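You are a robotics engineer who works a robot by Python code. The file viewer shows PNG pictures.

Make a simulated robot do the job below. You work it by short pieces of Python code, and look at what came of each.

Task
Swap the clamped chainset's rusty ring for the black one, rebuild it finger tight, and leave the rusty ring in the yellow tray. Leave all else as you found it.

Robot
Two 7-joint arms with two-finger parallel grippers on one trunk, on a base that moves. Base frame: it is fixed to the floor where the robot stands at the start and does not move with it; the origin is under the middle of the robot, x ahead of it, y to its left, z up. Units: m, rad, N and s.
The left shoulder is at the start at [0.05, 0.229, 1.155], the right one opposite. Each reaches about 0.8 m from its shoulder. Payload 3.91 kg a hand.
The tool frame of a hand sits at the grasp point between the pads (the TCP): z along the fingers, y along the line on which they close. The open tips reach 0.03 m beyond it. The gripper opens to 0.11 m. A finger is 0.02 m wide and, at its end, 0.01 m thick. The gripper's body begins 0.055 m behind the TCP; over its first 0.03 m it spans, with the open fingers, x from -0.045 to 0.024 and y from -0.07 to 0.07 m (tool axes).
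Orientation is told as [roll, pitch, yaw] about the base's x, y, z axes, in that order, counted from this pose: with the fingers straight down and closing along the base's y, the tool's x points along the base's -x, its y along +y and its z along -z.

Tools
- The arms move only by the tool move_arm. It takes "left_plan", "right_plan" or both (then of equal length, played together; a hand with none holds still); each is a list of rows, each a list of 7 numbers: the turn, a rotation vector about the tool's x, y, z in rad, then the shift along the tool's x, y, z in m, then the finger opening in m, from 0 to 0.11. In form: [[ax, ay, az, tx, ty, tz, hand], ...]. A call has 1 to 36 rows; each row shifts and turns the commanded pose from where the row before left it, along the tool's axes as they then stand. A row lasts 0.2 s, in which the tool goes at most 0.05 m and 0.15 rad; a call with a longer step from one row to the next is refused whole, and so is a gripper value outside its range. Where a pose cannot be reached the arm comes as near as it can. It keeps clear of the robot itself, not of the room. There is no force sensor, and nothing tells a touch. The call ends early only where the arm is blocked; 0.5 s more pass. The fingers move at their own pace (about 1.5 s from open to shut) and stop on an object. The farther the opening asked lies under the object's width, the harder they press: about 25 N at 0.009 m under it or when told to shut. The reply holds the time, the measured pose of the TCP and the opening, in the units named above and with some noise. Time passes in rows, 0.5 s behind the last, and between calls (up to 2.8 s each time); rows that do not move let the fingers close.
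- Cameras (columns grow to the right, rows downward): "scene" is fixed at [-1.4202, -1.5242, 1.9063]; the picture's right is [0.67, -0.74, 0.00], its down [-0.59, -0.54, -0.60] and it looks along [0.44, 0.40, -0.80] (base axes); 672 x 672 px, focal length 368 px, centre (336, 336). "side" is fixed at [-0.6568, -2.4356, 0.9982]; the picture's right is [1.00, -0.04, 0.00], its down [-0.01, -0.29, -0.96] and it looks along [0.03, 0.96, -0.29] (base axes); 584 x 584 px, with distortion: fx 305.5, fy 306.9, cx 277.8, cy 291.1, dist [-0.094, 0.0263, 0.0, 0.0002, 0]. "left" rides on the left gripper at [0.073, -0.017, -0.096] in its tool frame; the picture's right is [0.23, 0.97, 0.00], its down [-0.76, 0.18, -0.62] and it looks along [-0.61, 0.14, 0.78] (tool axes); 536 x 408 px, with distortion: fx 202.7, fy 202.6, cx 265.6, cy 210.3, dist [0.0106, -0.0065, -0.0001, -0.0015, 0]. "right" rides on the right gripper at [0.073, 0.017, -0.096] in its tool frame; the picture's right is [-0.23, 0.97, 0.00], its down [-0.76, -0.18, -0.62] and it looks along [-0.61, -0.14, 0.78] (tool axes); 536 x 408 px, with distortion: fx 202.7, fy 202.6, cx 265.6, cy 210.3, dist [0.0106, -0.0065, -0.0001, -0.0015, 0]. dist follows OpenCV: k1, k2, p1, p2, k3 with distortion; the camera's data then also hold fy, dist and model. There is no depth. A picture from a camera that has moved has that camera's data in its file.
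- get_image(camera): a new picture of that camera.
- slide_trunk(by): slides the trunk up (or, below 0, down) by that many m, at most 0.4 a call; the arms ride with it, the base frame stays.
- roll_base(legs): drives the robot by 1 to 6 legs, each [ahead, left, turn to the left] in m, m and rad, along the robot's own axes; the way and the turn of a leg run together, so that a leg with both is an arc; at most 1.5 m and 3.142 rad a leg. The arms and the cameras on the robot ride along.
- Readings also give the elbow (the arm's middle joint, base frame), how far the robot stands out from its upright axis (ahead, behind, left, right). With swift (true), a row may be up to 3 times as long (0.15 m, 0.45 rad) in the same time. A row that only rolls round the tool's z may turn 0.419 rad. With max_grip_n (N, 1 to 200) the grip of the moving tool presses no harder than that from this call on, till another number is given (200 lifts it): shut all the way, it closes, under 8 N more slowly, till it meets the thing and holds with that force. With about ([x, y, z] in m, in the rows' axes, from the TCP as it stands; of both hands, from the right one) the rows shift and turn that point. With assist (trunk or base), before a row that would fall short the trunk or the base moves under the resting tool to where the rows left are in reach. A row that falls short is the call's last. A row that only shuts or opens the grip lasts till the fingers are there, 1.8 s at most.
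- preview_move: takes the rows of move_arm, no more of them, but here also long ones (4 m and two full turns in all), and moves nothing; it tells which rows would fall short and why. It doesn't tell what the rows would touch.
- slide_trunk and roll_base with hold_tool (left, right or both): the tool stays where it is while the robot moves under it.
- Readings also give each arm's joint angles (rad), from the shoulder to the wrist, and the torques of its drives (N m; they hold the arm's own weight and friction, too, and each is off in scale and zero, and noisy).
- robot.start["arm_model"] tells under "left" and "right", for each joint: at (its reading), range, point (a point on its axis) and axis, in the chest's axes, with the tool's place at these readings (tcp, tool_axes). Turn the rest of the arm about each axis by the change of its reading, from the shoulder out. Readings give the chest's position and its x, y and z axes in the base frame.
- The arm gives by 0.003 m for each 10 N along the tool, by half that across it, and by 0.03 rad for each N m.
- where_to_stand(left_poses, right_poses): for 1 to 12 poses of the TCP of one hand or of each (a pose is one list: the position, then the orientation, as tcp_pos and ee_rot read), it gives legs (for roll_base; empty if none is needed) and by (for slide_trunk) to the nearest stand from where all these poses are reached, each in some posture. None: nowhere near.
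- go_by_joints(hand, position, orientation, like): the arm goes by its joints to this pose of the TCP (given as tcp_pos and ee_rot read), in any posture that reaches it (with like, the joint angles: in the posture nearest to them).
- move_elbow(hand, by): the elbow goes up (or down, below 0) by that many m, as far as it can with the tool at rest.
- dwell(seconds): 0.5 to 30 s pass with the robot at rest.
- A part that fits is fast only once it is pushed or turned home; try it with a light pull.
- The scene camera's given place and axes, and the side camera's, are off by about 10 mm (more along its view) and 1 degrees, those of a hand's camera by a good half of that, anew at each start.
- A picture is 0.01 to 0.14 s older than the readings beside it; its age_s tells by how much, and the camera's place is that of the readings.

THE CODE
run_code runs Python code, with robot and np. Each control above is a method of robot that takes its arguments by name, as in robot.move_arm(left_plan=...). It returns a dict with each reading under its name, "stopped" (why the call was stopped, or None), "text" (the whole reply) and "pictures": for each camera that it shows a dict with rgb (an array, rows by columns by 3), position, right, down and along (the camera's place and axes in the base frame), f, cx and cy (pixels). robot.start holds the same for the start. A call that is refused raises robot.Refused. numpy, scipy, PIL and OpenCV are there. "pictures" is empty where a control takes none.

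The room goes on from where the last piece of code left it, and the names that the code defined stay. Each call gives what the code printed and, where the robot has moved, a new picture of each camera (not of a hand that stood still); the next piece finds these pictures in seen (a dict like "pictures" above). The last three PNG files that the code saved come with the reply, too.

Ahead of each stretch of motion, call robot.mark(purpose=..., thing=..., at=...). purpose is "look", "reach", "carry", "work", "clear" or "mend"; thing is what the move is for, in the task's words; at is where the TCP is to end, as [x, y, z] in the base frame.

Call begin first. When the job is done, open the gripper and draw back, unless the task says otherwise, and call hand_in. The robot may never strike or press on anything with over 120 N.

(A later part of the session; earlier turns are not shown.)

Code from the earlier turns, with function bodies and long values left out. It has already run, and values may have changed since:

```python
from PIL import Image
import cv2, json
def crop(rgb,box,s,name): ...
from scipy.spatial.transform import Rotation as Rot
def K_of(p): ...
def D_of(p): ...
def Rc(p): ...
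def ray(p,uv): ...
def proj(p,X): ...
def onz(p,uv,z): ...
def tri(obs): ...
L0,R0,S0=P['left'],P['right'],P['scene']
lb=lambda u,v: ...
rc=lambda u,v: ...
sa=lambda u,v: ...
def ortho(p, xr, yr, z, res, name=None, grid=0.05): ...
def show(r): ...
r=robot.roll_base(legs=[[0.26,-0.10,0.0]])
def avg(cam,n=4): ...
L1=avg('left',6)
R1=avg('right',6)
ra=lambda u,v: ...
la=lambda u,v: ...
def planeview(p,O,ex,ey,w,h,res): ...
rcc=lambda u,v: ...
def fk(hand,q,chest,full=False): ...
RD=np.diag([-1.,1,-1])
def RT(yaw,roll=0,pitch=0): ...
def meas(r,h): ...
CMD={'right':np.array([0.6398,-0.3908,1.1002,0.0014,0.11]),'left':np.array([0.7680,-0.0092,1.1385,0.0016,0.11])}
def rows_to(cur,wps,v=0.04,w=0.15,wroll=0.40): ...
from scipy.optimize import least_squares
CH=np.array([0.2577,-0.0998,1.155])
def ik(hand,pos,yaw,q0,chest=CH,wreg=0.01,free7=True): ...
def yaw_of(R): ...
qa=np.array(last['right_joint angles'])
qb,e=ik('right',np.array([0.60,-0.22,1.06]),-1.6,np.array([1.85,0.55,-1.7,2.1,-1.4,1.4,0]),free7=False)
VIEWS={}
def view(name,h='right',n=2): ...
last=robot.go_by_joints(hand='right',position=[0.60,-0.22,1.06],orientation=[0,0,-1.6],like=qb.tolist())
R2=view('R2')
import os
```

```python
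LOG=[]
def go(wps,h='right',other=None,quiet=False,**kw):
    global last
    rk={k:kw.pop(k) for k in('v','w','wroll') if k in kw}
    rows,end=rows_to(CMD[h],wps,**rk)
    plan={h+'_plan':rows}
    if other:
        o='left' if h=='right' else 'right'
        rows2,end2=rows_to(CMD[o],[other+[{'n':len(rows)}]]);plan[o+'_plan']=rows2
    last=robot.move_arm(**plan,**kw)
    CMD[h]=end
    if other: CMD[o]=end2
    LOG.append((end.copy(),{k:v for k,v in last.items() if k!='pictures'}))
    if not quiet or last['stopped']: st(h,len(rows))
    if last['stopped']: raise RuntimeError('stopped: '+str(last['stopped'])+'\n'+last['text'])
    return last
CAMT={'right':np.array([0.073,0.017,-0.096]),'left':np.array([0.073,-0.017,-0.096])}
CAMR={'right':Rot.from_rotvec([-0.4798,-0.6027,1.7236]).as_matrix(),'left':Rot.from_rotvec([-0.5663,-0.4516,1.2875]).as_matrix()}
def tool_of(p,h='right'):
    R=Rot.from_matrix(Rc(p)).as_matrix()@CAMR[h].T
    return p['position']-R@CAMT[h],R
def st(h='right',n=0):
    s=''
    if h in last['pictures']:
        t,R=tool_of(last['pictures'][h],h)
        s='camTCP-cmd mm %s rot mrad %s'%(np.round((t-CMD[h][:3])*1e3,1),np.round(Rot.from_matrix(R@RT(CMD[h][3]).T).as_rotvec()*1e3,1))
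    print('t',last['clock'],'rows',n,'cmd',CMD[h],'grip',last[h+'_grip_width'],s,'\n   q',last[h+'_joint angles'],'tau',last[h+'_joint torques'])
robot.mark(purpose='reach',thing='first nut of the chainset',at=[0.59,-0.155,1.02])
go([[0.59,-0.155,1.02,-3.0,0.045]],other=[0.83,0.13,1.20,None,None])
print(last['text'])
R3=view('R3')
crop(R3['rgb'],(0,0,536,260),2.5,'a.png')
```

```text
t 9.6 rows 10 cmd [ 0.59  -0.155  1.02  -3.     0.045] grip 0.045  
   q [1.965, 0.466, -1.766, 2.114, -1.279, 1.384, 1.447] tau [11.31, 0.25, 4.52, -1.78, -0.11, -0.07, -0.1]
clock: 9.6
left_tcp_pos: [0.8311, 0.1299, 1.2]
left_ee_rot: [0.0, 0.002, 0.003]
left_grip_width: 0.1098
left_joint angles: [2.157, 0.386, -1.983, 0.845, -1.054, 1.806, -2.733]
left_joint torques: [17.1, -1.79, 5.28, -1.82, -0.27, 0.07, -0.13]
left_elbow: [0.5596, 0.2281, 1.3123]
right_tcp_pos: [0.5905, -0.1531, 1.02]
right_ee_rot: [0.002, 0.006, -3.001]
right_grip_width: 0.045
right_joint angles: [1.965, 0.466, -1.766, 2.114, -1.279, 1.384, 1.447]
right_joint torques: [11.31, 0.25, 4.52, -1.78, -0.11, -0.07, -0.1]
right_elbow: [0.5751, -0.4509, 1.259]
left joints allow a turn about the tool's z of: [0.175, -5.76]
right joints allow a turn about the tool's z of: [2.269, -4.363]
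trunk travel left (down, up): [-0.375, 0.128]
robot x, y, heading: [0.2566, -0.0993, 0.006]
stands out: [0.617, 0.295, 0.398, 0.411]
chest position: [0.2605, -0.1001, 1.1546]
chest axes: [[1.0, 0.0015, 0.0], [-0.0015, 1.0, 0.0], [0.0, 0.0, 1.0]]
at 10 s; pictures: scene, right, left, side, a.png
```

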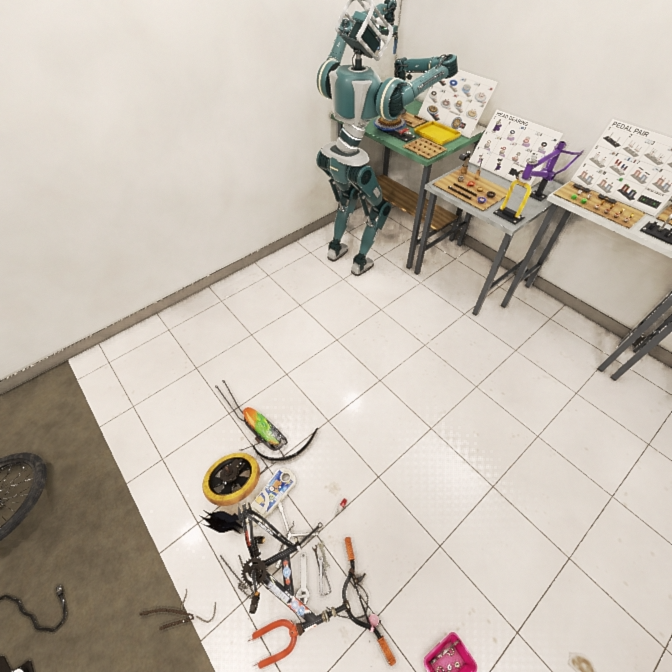

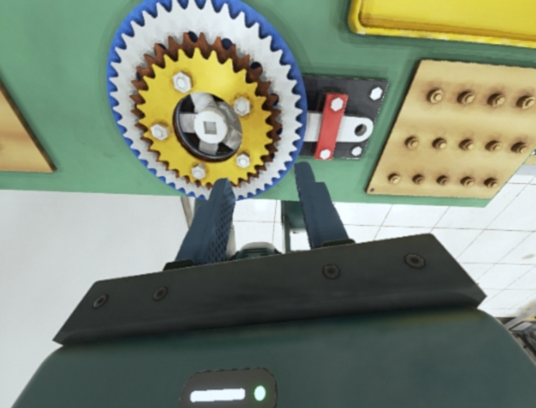

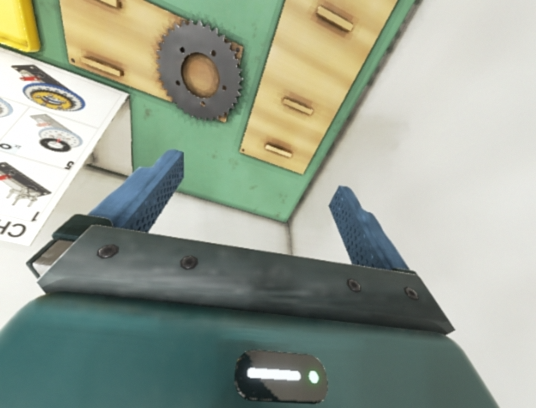

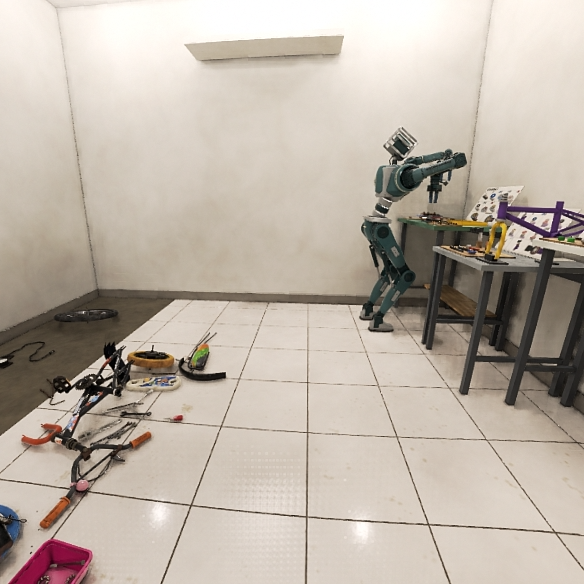

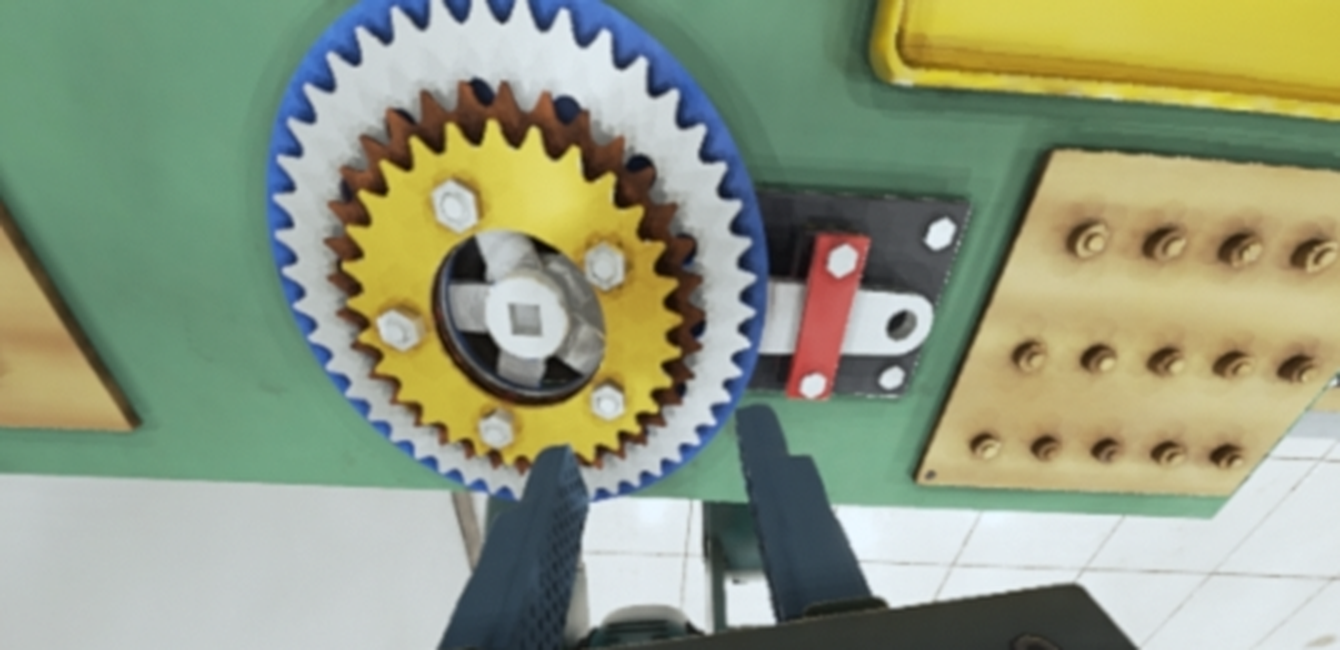

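```python
def st(h='right',n=0):
    print('t',last['clock'],'rows',n,'cmd',CMD[h],'grip',last[h+'_grip_width'],'tcp',last[h+'_tcp_pos'],last[h+'_ee_rot'],'\n   q',last[h+'_joint angles'],'tau',last[h+'_joint torques'])
for k in('R0','R1','R2','R3'): 
    t,R=tool_of(VIEWS[k]);print(k,t,Rot.from_matrix(R@RD.T).as_euler('xyz'))
def patch(p,c,half=0.012,res=0.0001):
    return ortho(p,(c[0]-half,c[0]+half-1e-9+res*0.0),(c[1]-half,c[1]+half-1e-9),c[2],res,None,None)
F={'red1':(0.5671,-0.2235,0.888),'red2':(0.6193,-0.2306,0.888),'pl1':(0.5534,-0.2735,0.8555),'pl2':(0.6192,-0.2824,0.8555),
   'dot1':(0.489,-0.310,0.852),'dot2':(0.615,-0.515,0.852),'dot3':(0.858,-0.212,0.852),
   'hub':(0.6096,-0.1002,0.8978),'nA':(0.582,-0.134,0.918),'nB':(0.631,-0.139,0.918),'nC':(0.654,-0.09,0.918),'nD':(0.617,-0.056,0.918),'nE':(0.573,-0.084,0.918)}
def sheet(views,F,name,half=0.012,res=0.0002,cams=None):
    rows=[]
    for k in views:
        p=cams[k] if cams else VIEWS[k];row=[]
        for n,c in F.items():
            im=patch(p,c,half,res).copy();m=im.shape[0]//2
            cv2.drawMarker(im,(m,m),(255,0,255),cv2.MARKER_CROSS,7,1);cv2.putText(im,k+' '+n,(2,10),0,0.35,(255,0,0),1)
            row.append(im[:2*m,:2*m])
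        s=min(min(i.shape[:2]) for i in row);rows.append(np.hstack([i[:s,:s] for i in row]))
    w=min(r_.shape[1] for r_ in rows)
    Image.fromarray(np.vstack([r_[:,:w] for r_ in rows])).save(name)
sheet(['R0','R1','R2','R3','L0'],F,'a.png')
ortho(R3,(0.535,0.685),(-0.175,-0.025),0.918,0.00015,'b.png',0.02);
```

```text
R0 [ 0.3827 -0.2903  1.0998] [-0.0004  0.0002 -0.0009]
R1 [ 0.6422 -0.3916  1.0992] [-0.0005  0.0015  0.0017]
R2 [ 0.6007 -0.2203  1.0593] [-0.001  -0.0025 -1.5994]
R3 [ 0.5907 -0.1542  1.0199] [ 0.0016  0.0052 -3.0028]
at 10 s; pictures: a.png, b.png
```

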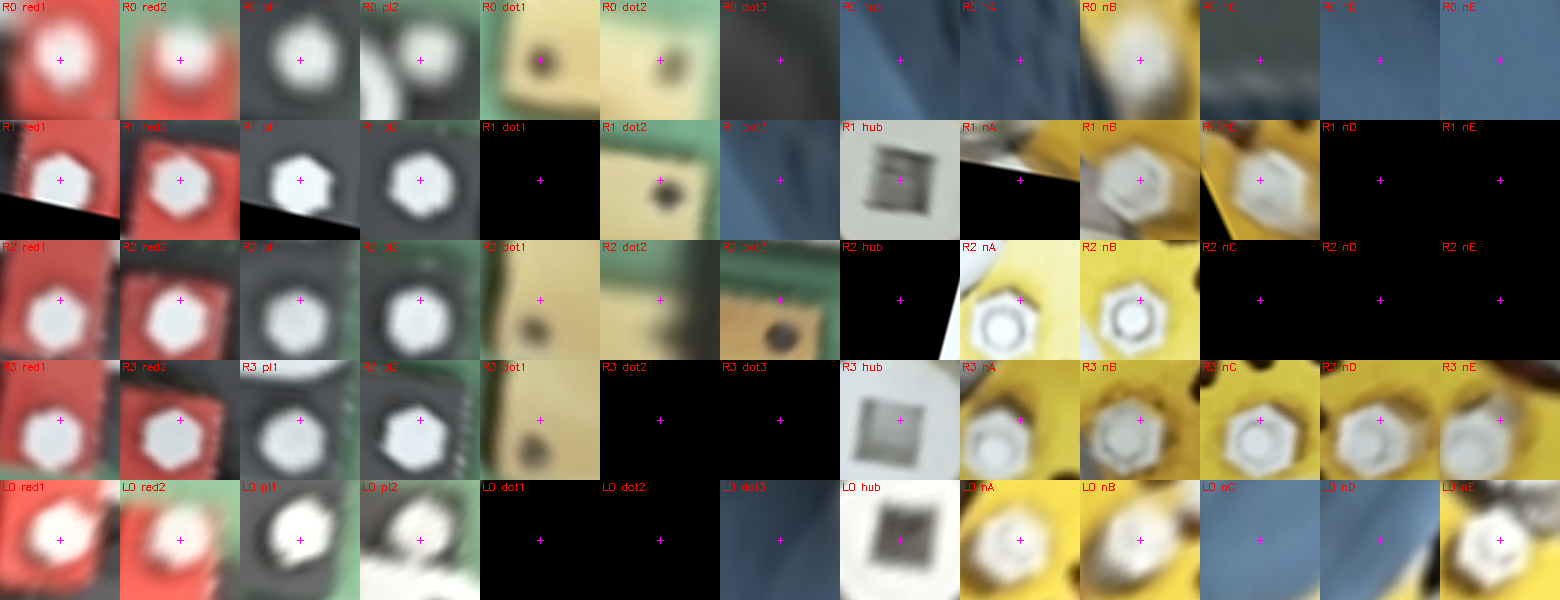

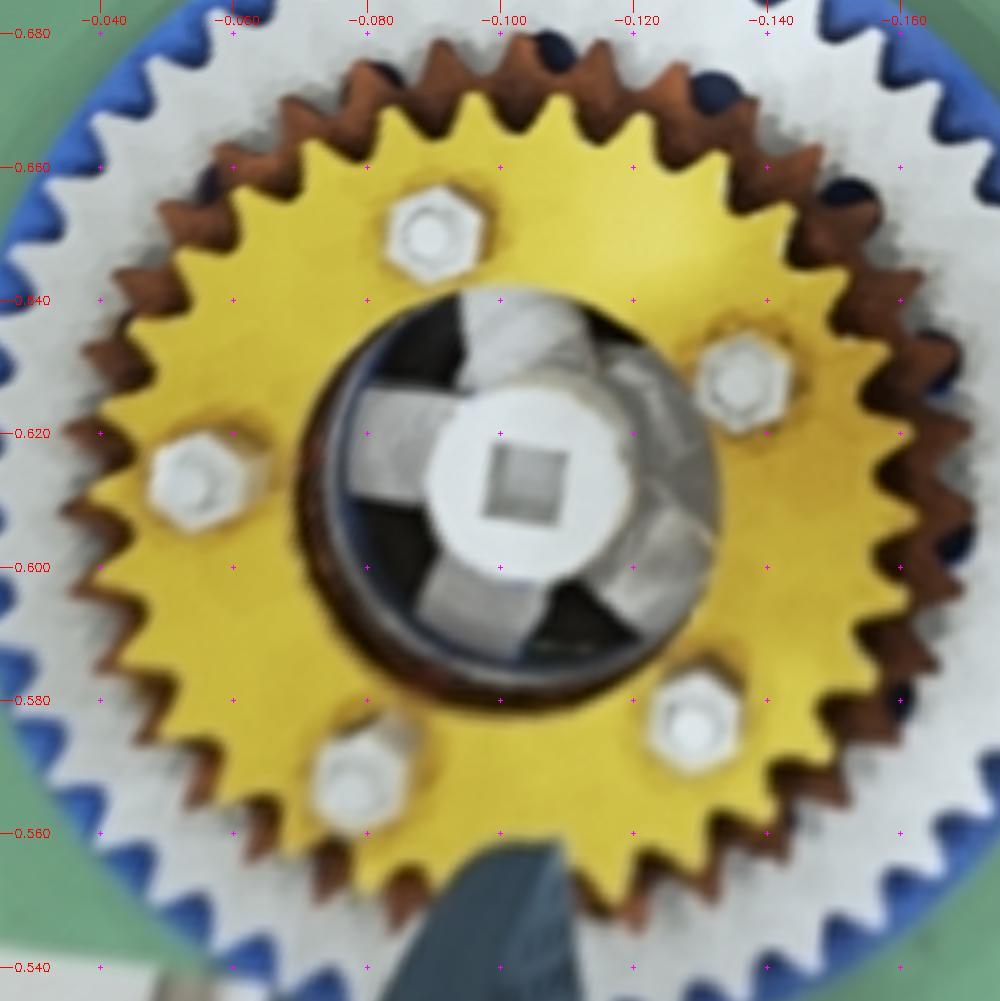

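```python
robot.mark(purpose='reach',thing='first nut of the chainset',at=[0.579,-0.131,0.968])
go([[0.579,-0.131,0.968,-4.316,0.026]])
print(last['text'])
R4=view('R4')
t,R=tool_of(R4);print(t,Rot.from_matrix(R@RD.T).as_euler('xyz'))
crop(R4['rgb'],(130,40,430,280),4,'a.png')
sheet(['R4'],F,'b.png')
```

```text
t 11.7 rows 9 cmd [ 0.579 -0.131  0.968 -4.316  0.026] grip 0.0259 tcp [0.5804, -0.1314, 0.9666] [-0.003, 0.002, 1.963] 
   q [1.963, 0.335, -1.937, 2.117, -1.36, 1.192, 2.854] tau [11.58, 0.52, 4.5, -1.51, -0.01, 0.0, -0.07]
clock: 11.7
left_tcp_pos: [0.8311, 0.1295, 1.2]
left_ee_rot: [0.002, 0.0, 0.003]
left_grip_width: 0.1098
left_joint angles: [2.155, 0.389, -1.984, 0.855, -1.056, 1.799, -2.728]
left_joint torques: [17.1, -1.3, 5.45, -2.01, -0.16, 0.13, -0.16]
left_elbow: [0.5578, 0.2311, 1.3086]
right_tcp_pos: [0.5804, -0.1314, 0.9666]
right_ee_rot: [-0.003, 0.002, 1.963]
right_grip_width: 0.0259
right_joint angles: [1.963, 0.335, -1.937, 2.117, -1.36, 1.192, 2.854]
right_joint torques: [11.58, 0.52, 4.5, -1.51, -0.01, 0.0, -0.07]
right_elbow: [0.5895, -0.4114, 1.265]
right joints allow a turn about the tool's z of: [0.175, -5.76]
trunk travel left (down, up): [-0.375, 0.128]
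robot x, y, heading: [0.2566, -0.0993, 0.006]
stands out: [0.617, 0.295, 0.4, 0.376]
chest position: [0.2596, -0.0996, 1.1553]
chest axes: [[1.0, 0.0015, 0.0], [-0.0015, 1.0, -0.0001], [0.0, 0.0001, 1.0]]
[ 0.5805 -0.1314  0.9654] [-0.0039  0.0035  1.9604]
at 12 s; pictures: scene, right, side, a.png, b.png
```

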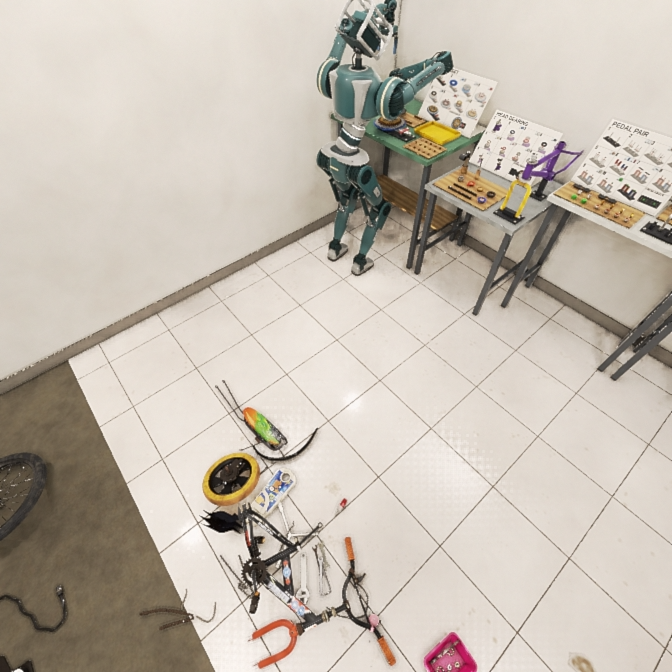

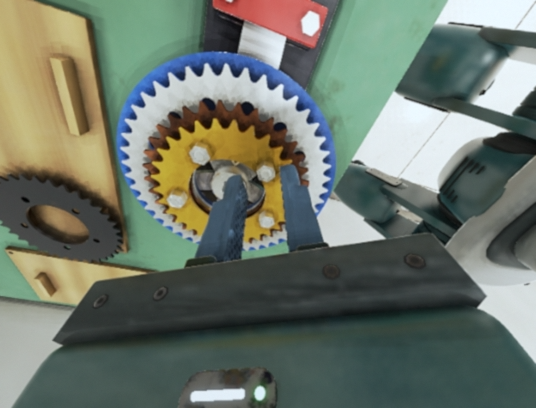

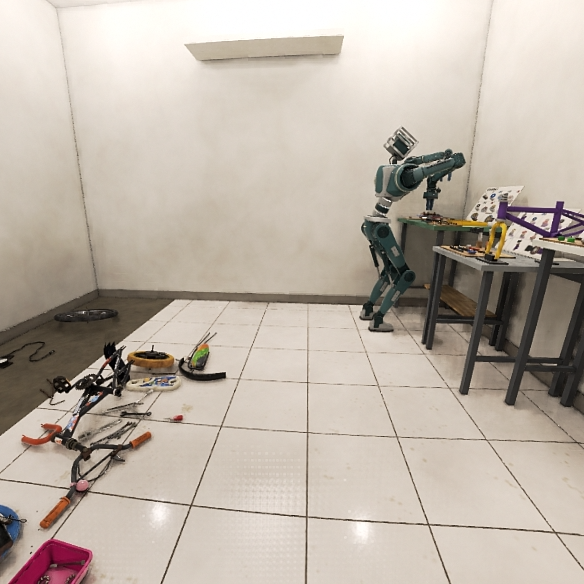

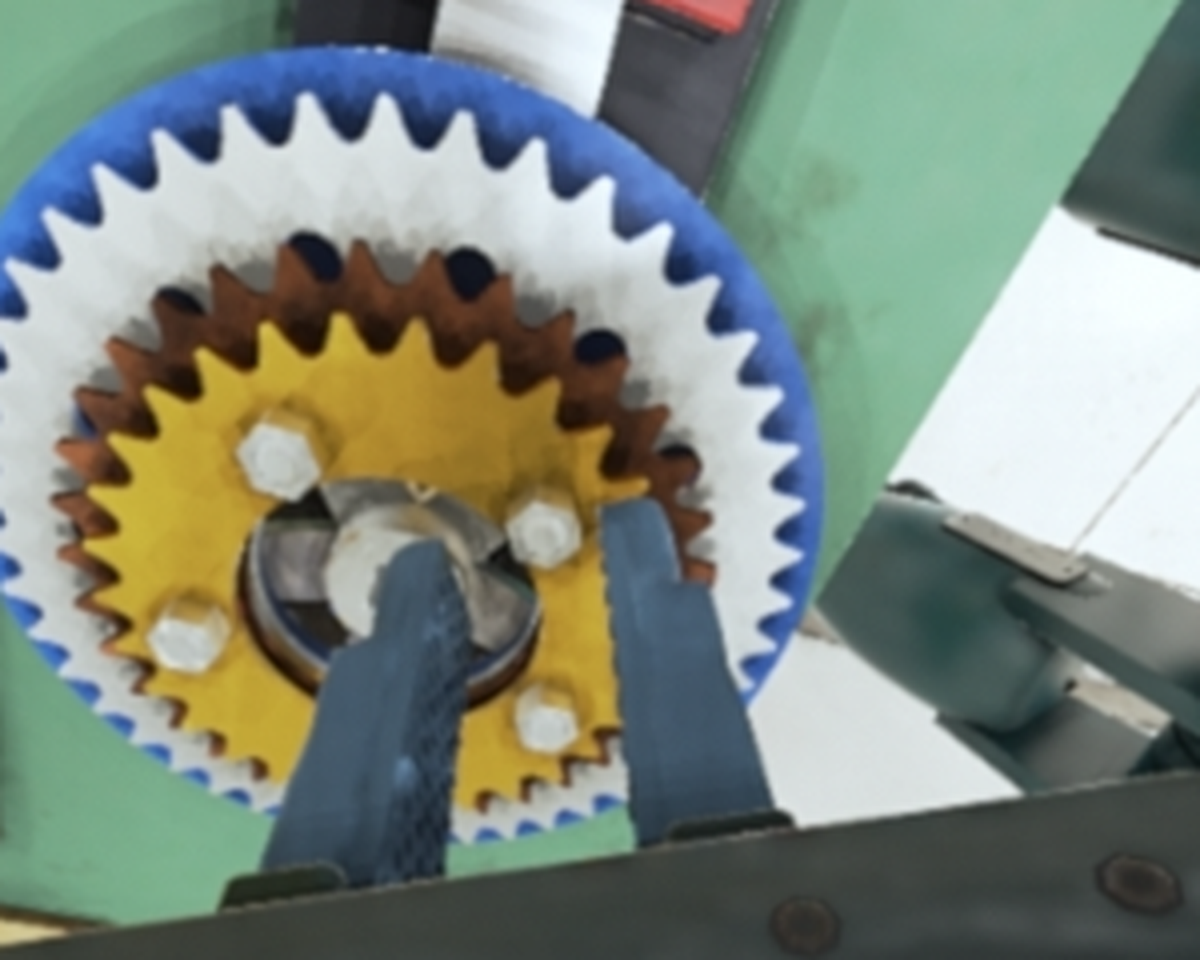

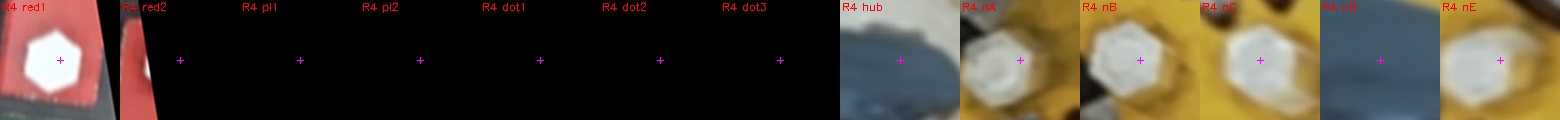

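```python
from scipy import ndimage as ndi
def blob(p,c,kind,rad,res=0.0001,it=3):
    c=np.array(c,float)
    for i in range(it):
        half=0.012;n=int(2*half/res)
        a=(np.arange(n)-(n-1)/2)*res;X,Y=np.meshgrid(a,a,indexing='ij')
        uv=proj(p,np.stack([c[0]+X,c[1]+Y,np.full_like(X,c[2])],-1).reshape(-1,3)).reshape(n,n,2).astype('f4')
        im=cv2.remap(p['rgb'],uv[...,0],uv[...,1],cv2.INTER_CUBIC).astype(float)
        g=im[...,2] if kind=='b' else -im[...,0]
        rr=np.hypot(X,Y);inn=np.percentile(g[rr<rad*1.6],85 if kind=='b' else 95);out=np.median(g[(rr>rad*1.35)&(rr<rad*1.6)])
        m=(g>out+0.6*(inn-out))&(rr<rad*(2.2 if i==0 else 1.45))
        lab,k=ndi.label(m);sz=ndi.sum(m*np.exp(-(rr/rad)**2),lab,range(1,k+1));m=ndi.binary_fill_holes(lab==1+np.argmax(sz))
        c[:2]+=[X[m].mean(),Y[m].mean()]
    return proj(p,c),c,np.sqrt(m.sum()/np.pi)*res
vis={'R0':['red1','pl1','dot1','dot2'],'R1':['red2','pl2','dot2','hub'],'R2':['red1','red2','pl1','pl2','dot1','dot3','nA','nB'],'R3':['red1','red2','pl1','pl2','dot1','hub','nA','nB','nC'],'R4':['red1','nA','nB']}
off={'R0':(0,0),'R1':(-.001,0),'R2':(-.005,.001),'R3':(-.004,.002),'R4':(-.001,.003)}
OBS=[]
for k,ns in vis.items():
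    for n in ns:
        c=np.array(F[n])+np.r_[off[k],0]
        kind,rad=('d',0.0035) if n[:3]=='dot' else ('d',0.0062) if n=='hub' else ('b',0.0066) if n[0]=='n' else ('b',0.0058)
        uv,c2,rr=blob(VIEWS[k],c,kind,rad);OBS.append((k,n,uv));print(k,n,c2,round(rr*1e3,2))
def corr(p,d):
    # d: shift (3) and turn (3) of the camera in the tool frame
    t,R=tool_of(p,p.get('hand','right'));h=p.get('hand','right')
    q=dict(p);q['position']=t+R@(CAMT[h]+d[:3]);Rn=R@Rot.from_rotvec(d[3:6]).as_matrix()@CAMR[h]
    q['right'],q['down'],q['along']=Rn.T;q['tcp']=t;q['Rt']=R;return q
names=sorted({o[1] for o in OBS})
def res(x):
    cams={k:corr(VIEWS[k],x[:6]) for k in vis};Xs=x[6:].reshape(-1,3)
    out=[proj(cams[k],Xs[names.index(n)])-uv for k,n,uv in OBS]
    pri=[x[:3]/0.005*0.3,x[3:6]/0.01*0.3,(Xs-np.array([F[n] for n in names])).ravel()/0.02*0.3]
    return np.concatenate(out+pri)
s=least_squares(res,np.r_[np.zeros(6),np.array([F[n] for n in names]).ravel()],x_scale=1e-3)
print(s.x[:6]*1e3,np.sqrt(np.diag(np.linalg.inv(s.jac.T@s.jac)))[:6]*0.3e3)
for n,X in zip(names,s.x[6:].reshape(-1,3)):print(n,X)
for o,e in zip(OBS,s.fun[:2*len(OBS)].reshape(-1,2)):print(o[0],o[1],np.round(e,2))
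```

```text
R0 red1 [ 0.5681 -0.2244  0.888 ] 5.56
R0 pl1 [ 0.5543 -0.2749  0.8555] 5.66
R0 dot1 [ 0.4886 -0.3104  0.852 ] 2.58
R0 dot2 [ 0.614  -0.5177  0.852 ] 2.76
R1 red2 [ 0.6183 -0.2306  0.888 ] 5.49
R1 pl2 [ 0.6183 -0.2827  0.8555] 5.69
R1 dot2 [ 0.612  -0.5164  0.852 ] 2.52
R1 hub [ 0.6094 -0.1008  0.8978] 6.33
R2 red1 [ 0.5629 -0.2228  0.888 ] 5.52
R2 red2 [ 0.6152 -0.23    0.888 ] 5.66
R2 pl1 [ 0.5488 -0.2729  0.8555] 5.63
R2 pl2 [ 0.6151 -0.282   0.8555] 5.74
R2 dot1 [ 0.4827 -0.3089  0.852 ] 2.55
R2 dot3 [ 0.8505 -0.2122  0.852 ] 2.86
R2 nA [ 0.5763 -0.1306  0.918 ] 6.65
R2 nB [ 0.627  -0.1375  0.918 ] 6.72
R3 red1 [ 0.5631 -0.222   0.888 ] 5.57
R3 red2 [ 0.6155 -0.2291  0.888 ] 5.56
R3 pl1 [ 0.5491 -0.2721  0.8555] 5.7
R3 pl2 [ 0.6155 -0.2814  0.8555] 5.74
R3 dot1 [ 0.4826 -0.3087  0.852 ] 2.76
R3 hub [ 0.6061 -0.0978  0.8978] 6.05
R3 nA [ 0.5765 -0.1292  0.918 ] 6.8
R3 nB [ 0.6274 -0.1363  0.918 ] 6.88
R3 nC [ 0.6497 -0.0901  0.918 ] 6.87
R4 red1 [ 0.5667 -0.222   0.888 ] 5.57
R4 nA [ 0.5803 -0.1295  0.918 ] 6.81
R4 nB [ 0.6313 -0.1362  0.918 ] 6.92
[-0.002   1.9485  2.4341  2.3895 -0.2055 -7.3741] [0.582  0.3869 3.963  1.7094 2.5234 1.3026]
dot1 [ 0.487  -0.3082  0.854 ]
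dot2 [ 0.6127 -0.513   0.8536]
dot3 [ 0.853  -0.2109  0.848 ]
hub [ 0.6068 -0.1005  0.8963]
nA [ 0.5782 -0.1314  0.9185]
nB [ 0.6282 -0.1381  0.9191]
nC [ 0.6495 -0.0923  0.9175]
pl1 [ 0.5518 -0.2723  0.8569]
pl2 [ 0.6172 -0.2817  0.8552]
red1 [ 0.5658 -0.2224  0.8892]
red2 [ 0.6169 -0.23    0.8875]
R0 red1 [-0.27  0.47]
R0 pl1 [-0.16  0.1 ]
R0 dot1 [-0.32  0.22]
R0 dot2 [-0.45  0.04]
R1 red2 [ 0.08 -0.11]
R1 pl2 [ 0.07 -0.18]
R1 dot2 [ 0.29 -0.03]
R1 hub [ 0.37 -0.52]
R2 red1 [0.24 0.04]
R2 red2 [-0.09  0.41]
R2 pl1 [0.07 0.18]
R2 pl2 [-0.01  0.35]
R2 dot1 [0.08 0.13]
R2 dot3 [0. 0.]
R2 nA [0.22 0.36]
R2 nB [0.15 0.47]
R3 red1 [-0.6  -0.27]
R3 red2 [-0.24 -0.27]
R3 pl1 [-0.26  0.01]
R3 pl2 [-0.16 -0.24]
R3 dot1 [-0.4   0.05]
R3 hub [ 0.41 -0.84]
R3 nA [-0.39 -0.38]
R3 nB [-0.49 -0.18]
R3 nC [-0. -0.]
R4 red1 [ 0.34 -0.03]
R4 nA [0.35 0.3 ]
R4 nB [0.19 0.16]
at 12 s; pictures: none, as the robot has not moved
```

```python
DC=s.x[:6].copy()
def projT(Xt,d=None,h='right'):
    d=DC if d is None else d
    R=Rot.from_rotvec(d[3:6]).as_matrix()@CAMR[h]
    p=dict(f=202.7,fy=202.6,cx=265.6,cy=210.3,dist=R0['dist'],position=CAMT[h]+d[:3],right=R[:,0],down=R[:,1],along=R[:,2])
    return proj(p,Xt)
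def zoom(rgb,box,s,gain=1.0):
    x0,y0,x1,y1=box
    M=np.array([[1/s,0,x0],[0,1/s,y0]],float)
    im=cv2.warpAffine(rgb,M,(int((x1-x0)*s),int((y1-y0)*s)),flags=cv2.INTER_CUBIC|cv2.WARP_INVERSE_MAP)
    if gain!=1: im=(255*(im/255.)**(1/gain)).astype('u1')
    return np.ascontiguousarray(im)
def poly(im,uv,box,s,col=(255,0,0),closed=True):
    pts=((np.array(uv)-box[:2])*s*16).round().astype(np.int32)
    cv2.polylines(im,[pts],closed,col,1,cv2.LINE_AA,4)
def fingers(im,w,box,s):
    for sg in(-1,1):
        poly(im,projT(np.array([[.01,sg*w/2,.03],[-.01,sg*w/2,.03],[-.01,sg*(w/2+.01),.03],[.01,sg*(w/2+.01),.03]])),box,s)
        poly(im,projT(np.array([[.01,sg*w/2,.03],[.01,sg*w/2,-.03]])),box,s);poly(im,projT(np.array([[-.01,sg*w/2,.03],[-.01,sg*w/2,-.03]])),box,s,(0,255,0))
box=(190,150,340,260);im=zoom(R4['rgb'],box,8,1.4);fingers(im,0.026,box,8);Image.fromarray(im).save('a.png')
box=(190,150,340,260);im=zoom(R3['rgb'],box,8,1.4);fingers(im,0.045,box,8);Image.fromarray(im).save('b.png')
ims=[]
for box in[(130,170,210,260),(330,140,410,230)]:
    im=zoom(R1['rgb'],box,8,1.4);fingers(im,0.11,box,8);ims.append(im)
Image.fromarray(np.hstack(ims)).save('c.png')
```

```text
at 12 s; pictures: a.png, b.png, c.png
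```

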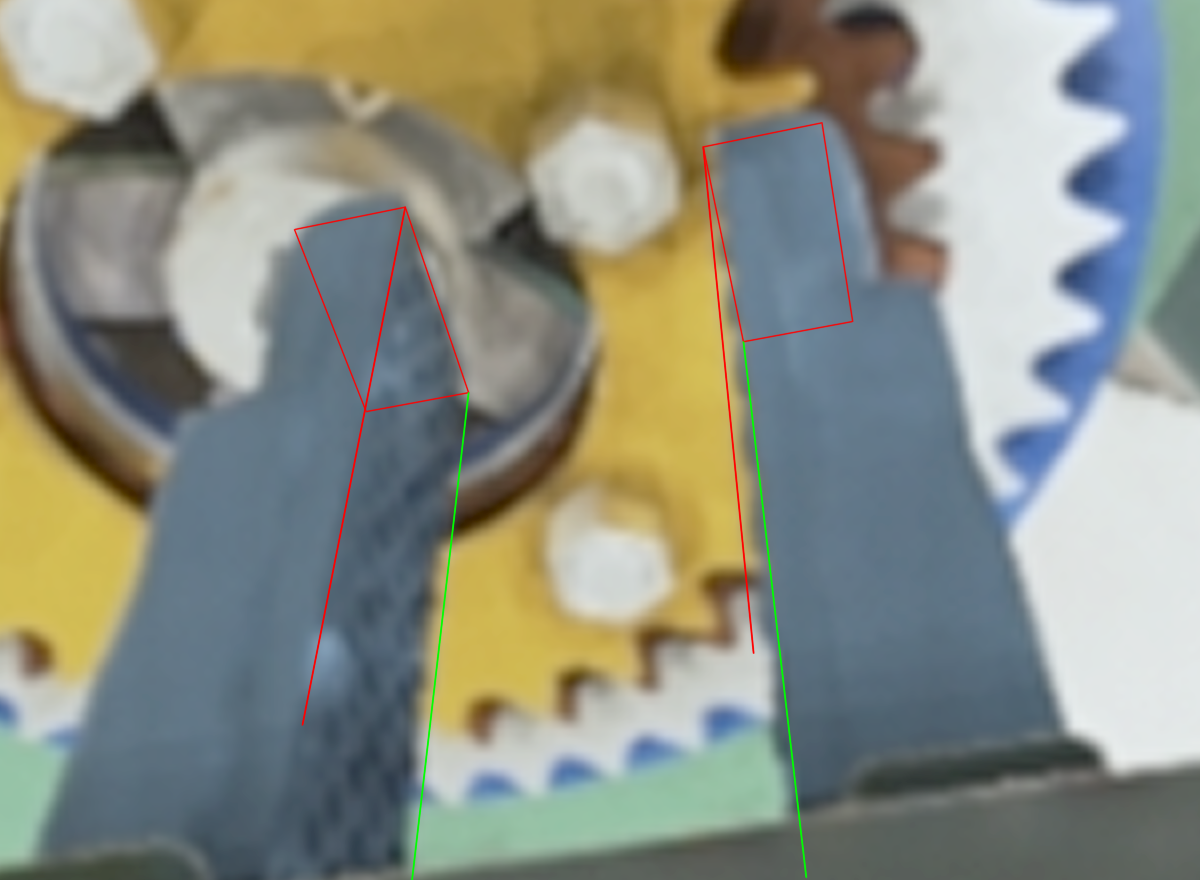

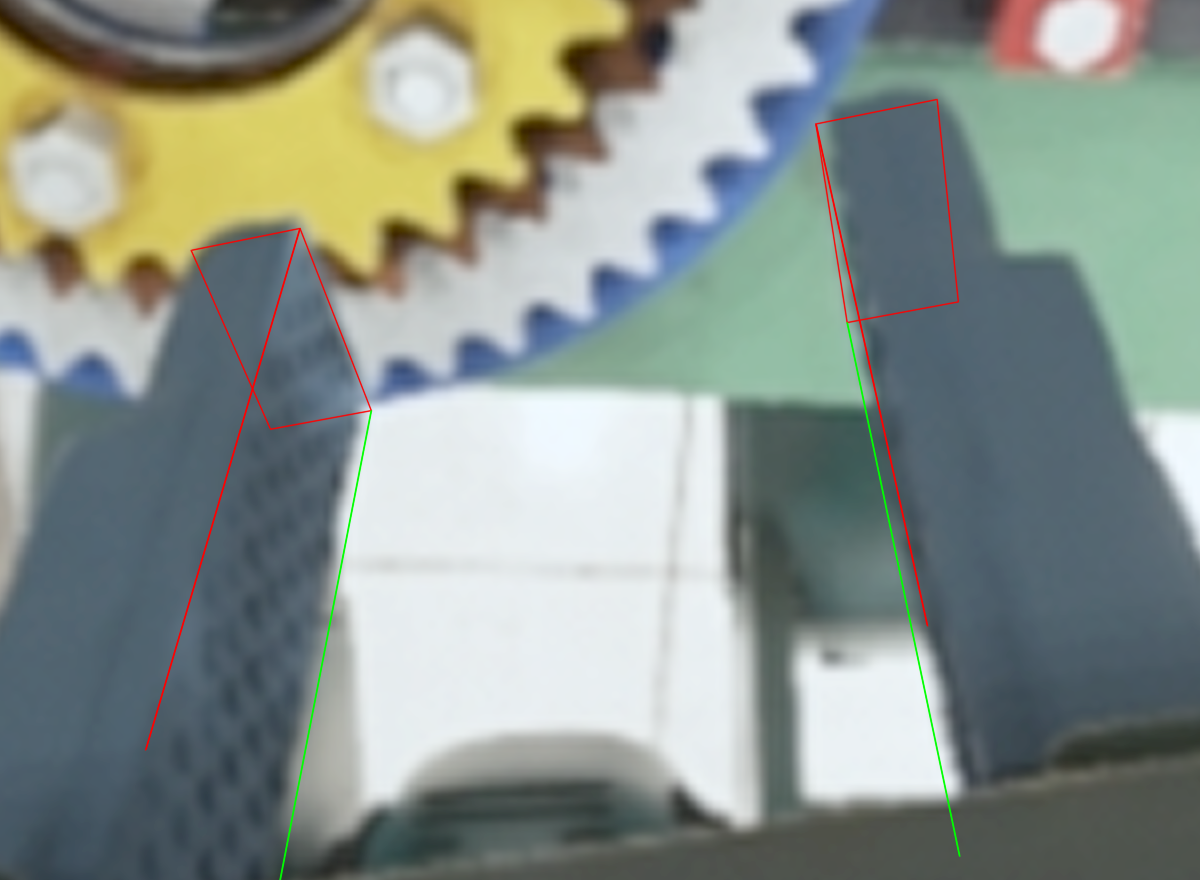

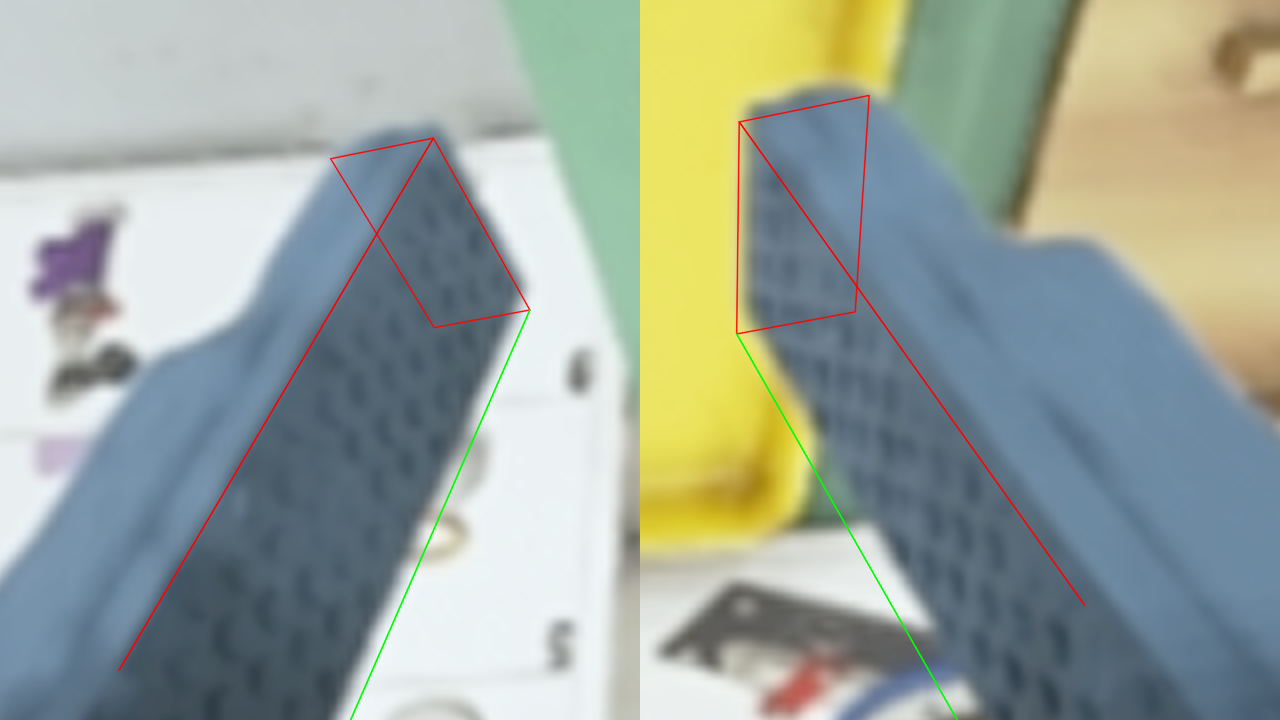

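```python
FO=[(0.11,-1,1,(130+435/8,170+126/8)),(0.11,-1,-1,(130+526/8,170+290/8)),(0.11,1,1,(330+108/8,140+106/8)),(0.11,1,-1,(330+108/8,140+310/8)),
    (0.045,-1,1,(190+302/8,150+218/8)),(0.045,-1,-1,(190+364/8,150+395/8)),(0.045,1,1,(190+828/8,150+108/8)),
    (0.026,-1,1,(190+406/8,150+195/8)),(0.026,-1,-1,(190+467/8,150+385/8)),(0.026,1,1,(190+716/8,150+130/8))]
def corr(p,d,e=np.zeros(6)):
    h=p.get('hand','right');t,R=tool_of(p,h)
    t=t+e[:3];R=Rot.from_rotvec(e[3:]).as_matrix()@R
    q=dict(p);q['position']=t+R@(CAMT[h]+d[:3]);Rn=R@Rot.from_rotvec(d[3:6]).as_matrix()@CAMR[h]
    q['right'],q['down'],q['along']=Rn.T;q['tcp']=t;q['Rt']=R;return q
vk=list(vis)
def res(x):
    d=x[:6];fg=x[6:9];E=x[9:9+6*len(vk)].reshape(-1,6);Xs=x[9+6*len(vk):].reshape(-1,3)
    cams={k:corr(VIEWS[k],d,E[i]) for i,k in enumerate(vk)}
    out=[(proj(cams[k],Xs[names.index(n)])-uv)/0.15 for k,n,uv in OBS]
    out+=[(projT(np.array([sx*(0.01+fg[0]),sg*(w/2+fg[1]),0.03+fg[2]]),d)-uv)/0.5 for w,sg,sx,uv in FO]
    Z=dict(zip(names,Xs[:,2]))
    pri=[d[:3]/0.004,d[3:6]/0.007,fg/0.0005,(E/np.array([.0005]*3+[.001]*3)).ravel(),(Xs-np.array([F[n] for n in names])).ravel()/0.02,
         np.array([Z['nA']-Z['nB'],Z['nC']-Z['nB'],Z['red1']-Z['red2'],Z['pl1']-Z['pl2'],Z['dot1']-Z['dot2'],Z['dot3']-Z['dot2']])/0.0002]
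    return np.concatenate(out+pri)
s=least_squares(res,np.r_[np.zeros(9+6*len(vk)),np.array([F[n] for n in names]).ravel()],x_scale=1e-3)
sd=np.sqrt(np.diag(np.linalg.inv(s.jac.T@s.jac)))
print(s.x[:9]*1e3,sd[:9]*1e3,s.cost)
print(s.x[9:9+6*len(vk)].reshape(-1,6)*1e3)
for n,X in zip(names,s.x[9+6*len(vk):].reshape(-1,3)):print(n,X)
print(np.round(s.fun[:2*len(OBS)].reshape(-1,2).T*.15,2));print(np.round(s.fun[2*len(OBS):2*len(OBS)+20]*.5,1))
DC=s.x[:6].copy();EV=dict(zip(vk,s.x[9:9+6*len(vk)].reshape(-1,6)));FX=dict(zip(names,s.x[9+6*len(vk):].reshape(-1,3)))
C={k:corr(VIEWS[k],DC,EV[k]) for k in vk}
def blend(ks,z,name,xr=(0.52,0.70),yr=(-0.19,-0.01),res=0.00016):
    ims=[ortho(C[k],xr,yr,z,res,None,None).astype(float) for k in ks]
    Image.fromarray(np.mean(ims,0).astype('u1')).save(name)
blend(['R2','R3','R4'],0.909,'a.png')
```

```text
[-0.4241  1.1672  0.3081 -1.2358  0.794  -5.0615 -0.2104  0.8233  0.0183] [0.4335 0.26   0.668  1.2292 1.8326 1.751  0.1307 0.1668 0.4946] 15.631233729444425
[[ 0.0285 -0.251   0.2028 -0.459  -0.2148  0.0002]
 [-0.2186  0.494   0.3305  0.9738  0.1988  0.4048]
 [ 0.1166 -0.1174 -0.0018 -0.3522  0.1117 -0.1642]
 [ 0.4595  0.2475 -0.7017  0.3826 -0.3205 -0.5369]
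 [-0.3657 -0.3804  0.1496 -0.1353  0.0983  0.1074]]
dot1 [ 0.487  -0.308   0.8555]
dot2 [ 0.6122 -0.5123  0.8555]
dot3 [ 0.8497 -0.2108  0.8555]
hub [ 0.6075 -0.1005  0.9007]
nA [ 0.5784 -0.1314  0.9204]
nB [ 0.6284 -0.1381  0.9205]
nC [ 0.6501 -0.0926  0.9205]
pl1 [ 0.5519 -0.2722  0.8586]
pl2 [ 0.6173 -0.2809  0.8586]
red1 [ 0.5655 -0.2225  0.8909]
red2 [ 0.6171 -0.2294  0.8909]
[[-0.05  0.1  -0.06 -0.03 -0.02  0.02  0.02  0.04 -0.03 -0.09  0.03 -0.05  0.03  0.    0.08  0.   -0.08 -0.    0.05 -0.02 -0.1   0.05  0.09 -0.03
  -0.   -0.03  0.03  0.04]
 [ 0.05 -0.09  0.01  0.08  0.07  0.02 -0.03 -0.06 -0.02 -0.02  0.02  0.05  0.06  0.    0.   -0.04  0.08  0.01 -0.01 -0.03 -0.02 -0.1   0.02 -0.02
  -0.   -0.04  0.11 -0.07]]
[ 0.1  0.3  0.5  0.8 -0.1 -0.1 -0.4  0.3 -0.4 -0.   0.6  0.1  0.   0.  -0.4  0.2 -0.2 -1.   0.1  0.2]
at 12 s; pictures: a.png
```

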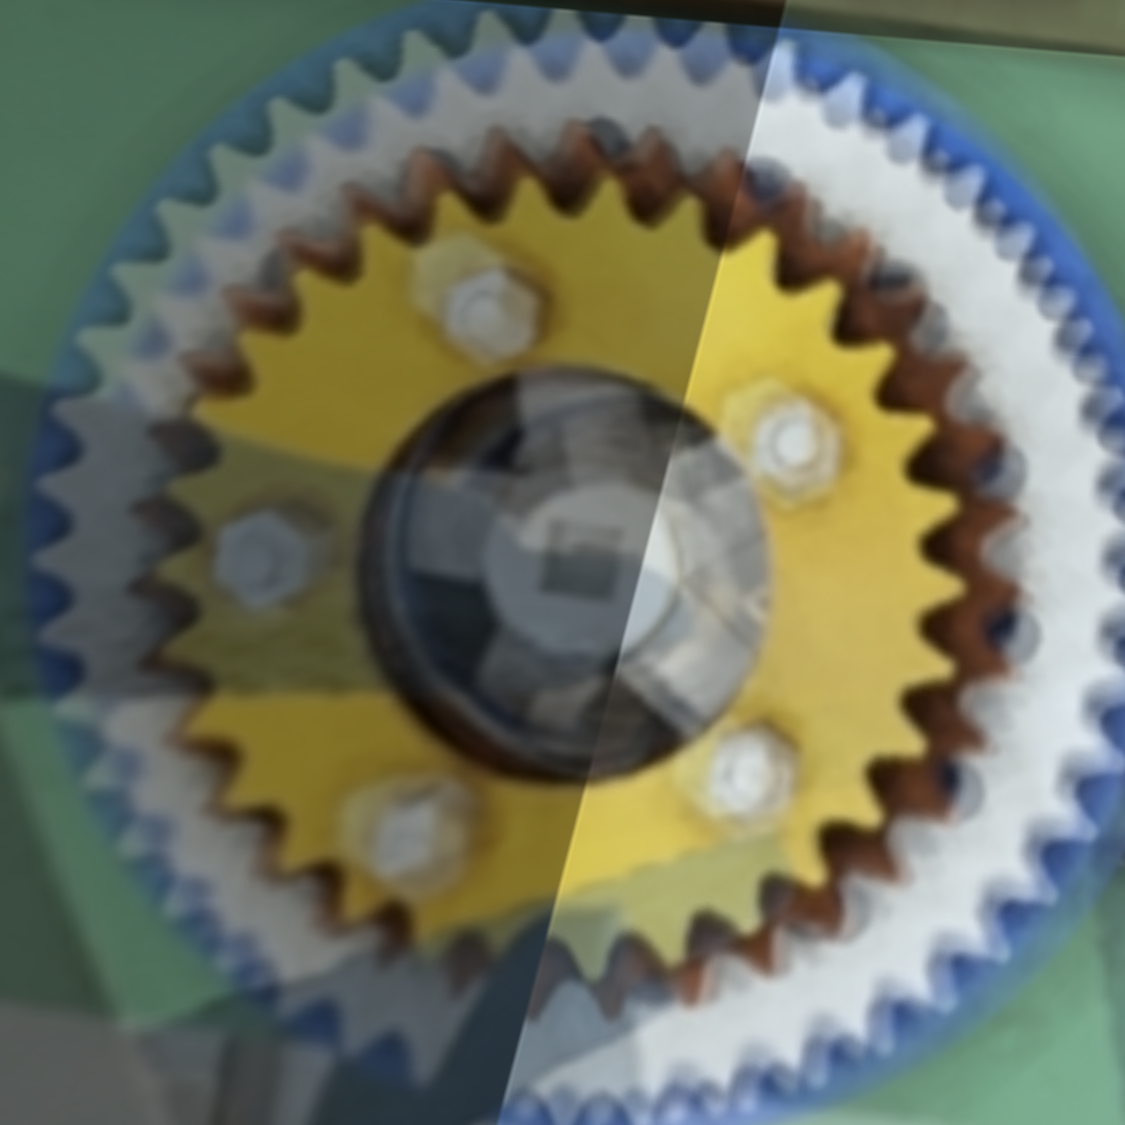

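```python
def sample(p,X,img=None):
    sh=X.shape[:-1];uv=proj(p,X.reshape(-1,3))
    img=p['rgb'] if img is None else img
    if img.ndim==2: return ndi.map_coordinates(img.astype(float),[uv[:,1],uv[:,0]],order=3,mode='constant',cval=np.nan if False else 0).reshape(sh)
    return np.stack([ndi.map_coordinates(img[...,c].astype(float),[uv[:,1],uv[:,0]],order=3) for c in range(3)],-1).reshape(sh+(3,))
def polar(p,c,z,r0,r1,res=0.0002,n=1440):
    rr,tt=np.meshgrid(np.arange(r1,r0,-res),np.arange(n)*2*np.pi/n,indexing='ij')
    return sample(p,np.stack([c[0]+rr*np.cos(tt),c[1]+rr*np.sin(tt),np.full_like(rr,z)],-1)).clip(0,255).astype('u1')
cc=FX['hub'][:2]
def ncc_sweep(k1,k2,r0,r1,zs,chan,a0=0,a1=360):
    out=[]
    for z in zs:
        A=chan(polar(C[k1],cc,z,r0,r1,0.0004,720).astype(float))[:,2*a0:2*a1];B=chan(polar(C[k2],cc,z,r0,r1,0.0004,720).astype(float))[:,2*a0:2*a1]
        out.append(np.corrcoef(A.ravel(),B.ravel())[0,1])
    return zs[np.argmax(out)],max(out)
yel=lambda a:np.clip((a[...,1]-a[...,2])/(a[...,0]+20),0,1)*(a[...,1]>70)
wh=lambda a:np.clip(a[...,0]/(a[...,2]+5),0.3,0.9)
ru=lambda a:np.clip((a[...,0]-a[...,1])/(a[...,0]+20),0,0.3)
zs=np.arange(0.88,0.92,0.0005)
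for a,b in(('R3','R4'),('R2','R4'),('R2','R3'),('R1','R3')):
    a0,a1=(235,310) if a!='R1' else (280,350)
    print(a,b,'yellow',ncc_sweep(a,b,0.054,0.066,zs,yel,a0,a1),'rusty',ncc_sweep(a,b,0.064,0.074,zs,ru,a0,a1),'white',ncc_sweep(a,b,0.082,0.094,zs,wh,a0,a1))
Image.fromarray(np.vstack([polar(C['R3'],cc,0.9095,0.028,0.07),polar(C['R3'],cc,0.900,0.056,0.08),polar(C['R3'],cc,0.891,0.075,0.105),polar(C['R4'],cc,0.9095,0.028,0.07),polar(C['R4'],cc,0.900,0.056,0.08),polar(C['R4'],cc,0.891,0.075,0.105)])).save('a.png')
```

```text
R3 R4 yellow (np.float64(0.9114999999999965), np.float64(0.9238662844759653)) rusty (np.float64(0.9024999999999975), np.float64(0.9496402685753127)) white (np.float64(0.8969999999999981), np.float64(0.9671509857126789))
R2 R4 yellow (np.float64(0.9129999999999964), np.float64(0.8061319816589753)) rusty (np.float64(0.9009999999999977), np.float64(0.9486830250250701)) white (np.float64(0.8969999999999981), np.float64(0.9649001127328625))
R2 R3 yellow (np.float64(0.9144999999999962), np.float64(0.7861533423546319)) rusty (np.float64(0.9039999999999974), np.float64(0.9560036266399129)) white (np.float64(0.8974999999999981), np.float64(0.9820708104078959))
R1 R3 yellow (np.float64(0.9119999999999965), np.float64(0.9102060369316989)) rusty (np.float64(0.9024999999999975), np.float64(0.8921851774400278)) white (np.float64(0.8974999999999981), np.float64(0.9421844508360873))
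at 12 s; pictures: a.png
```

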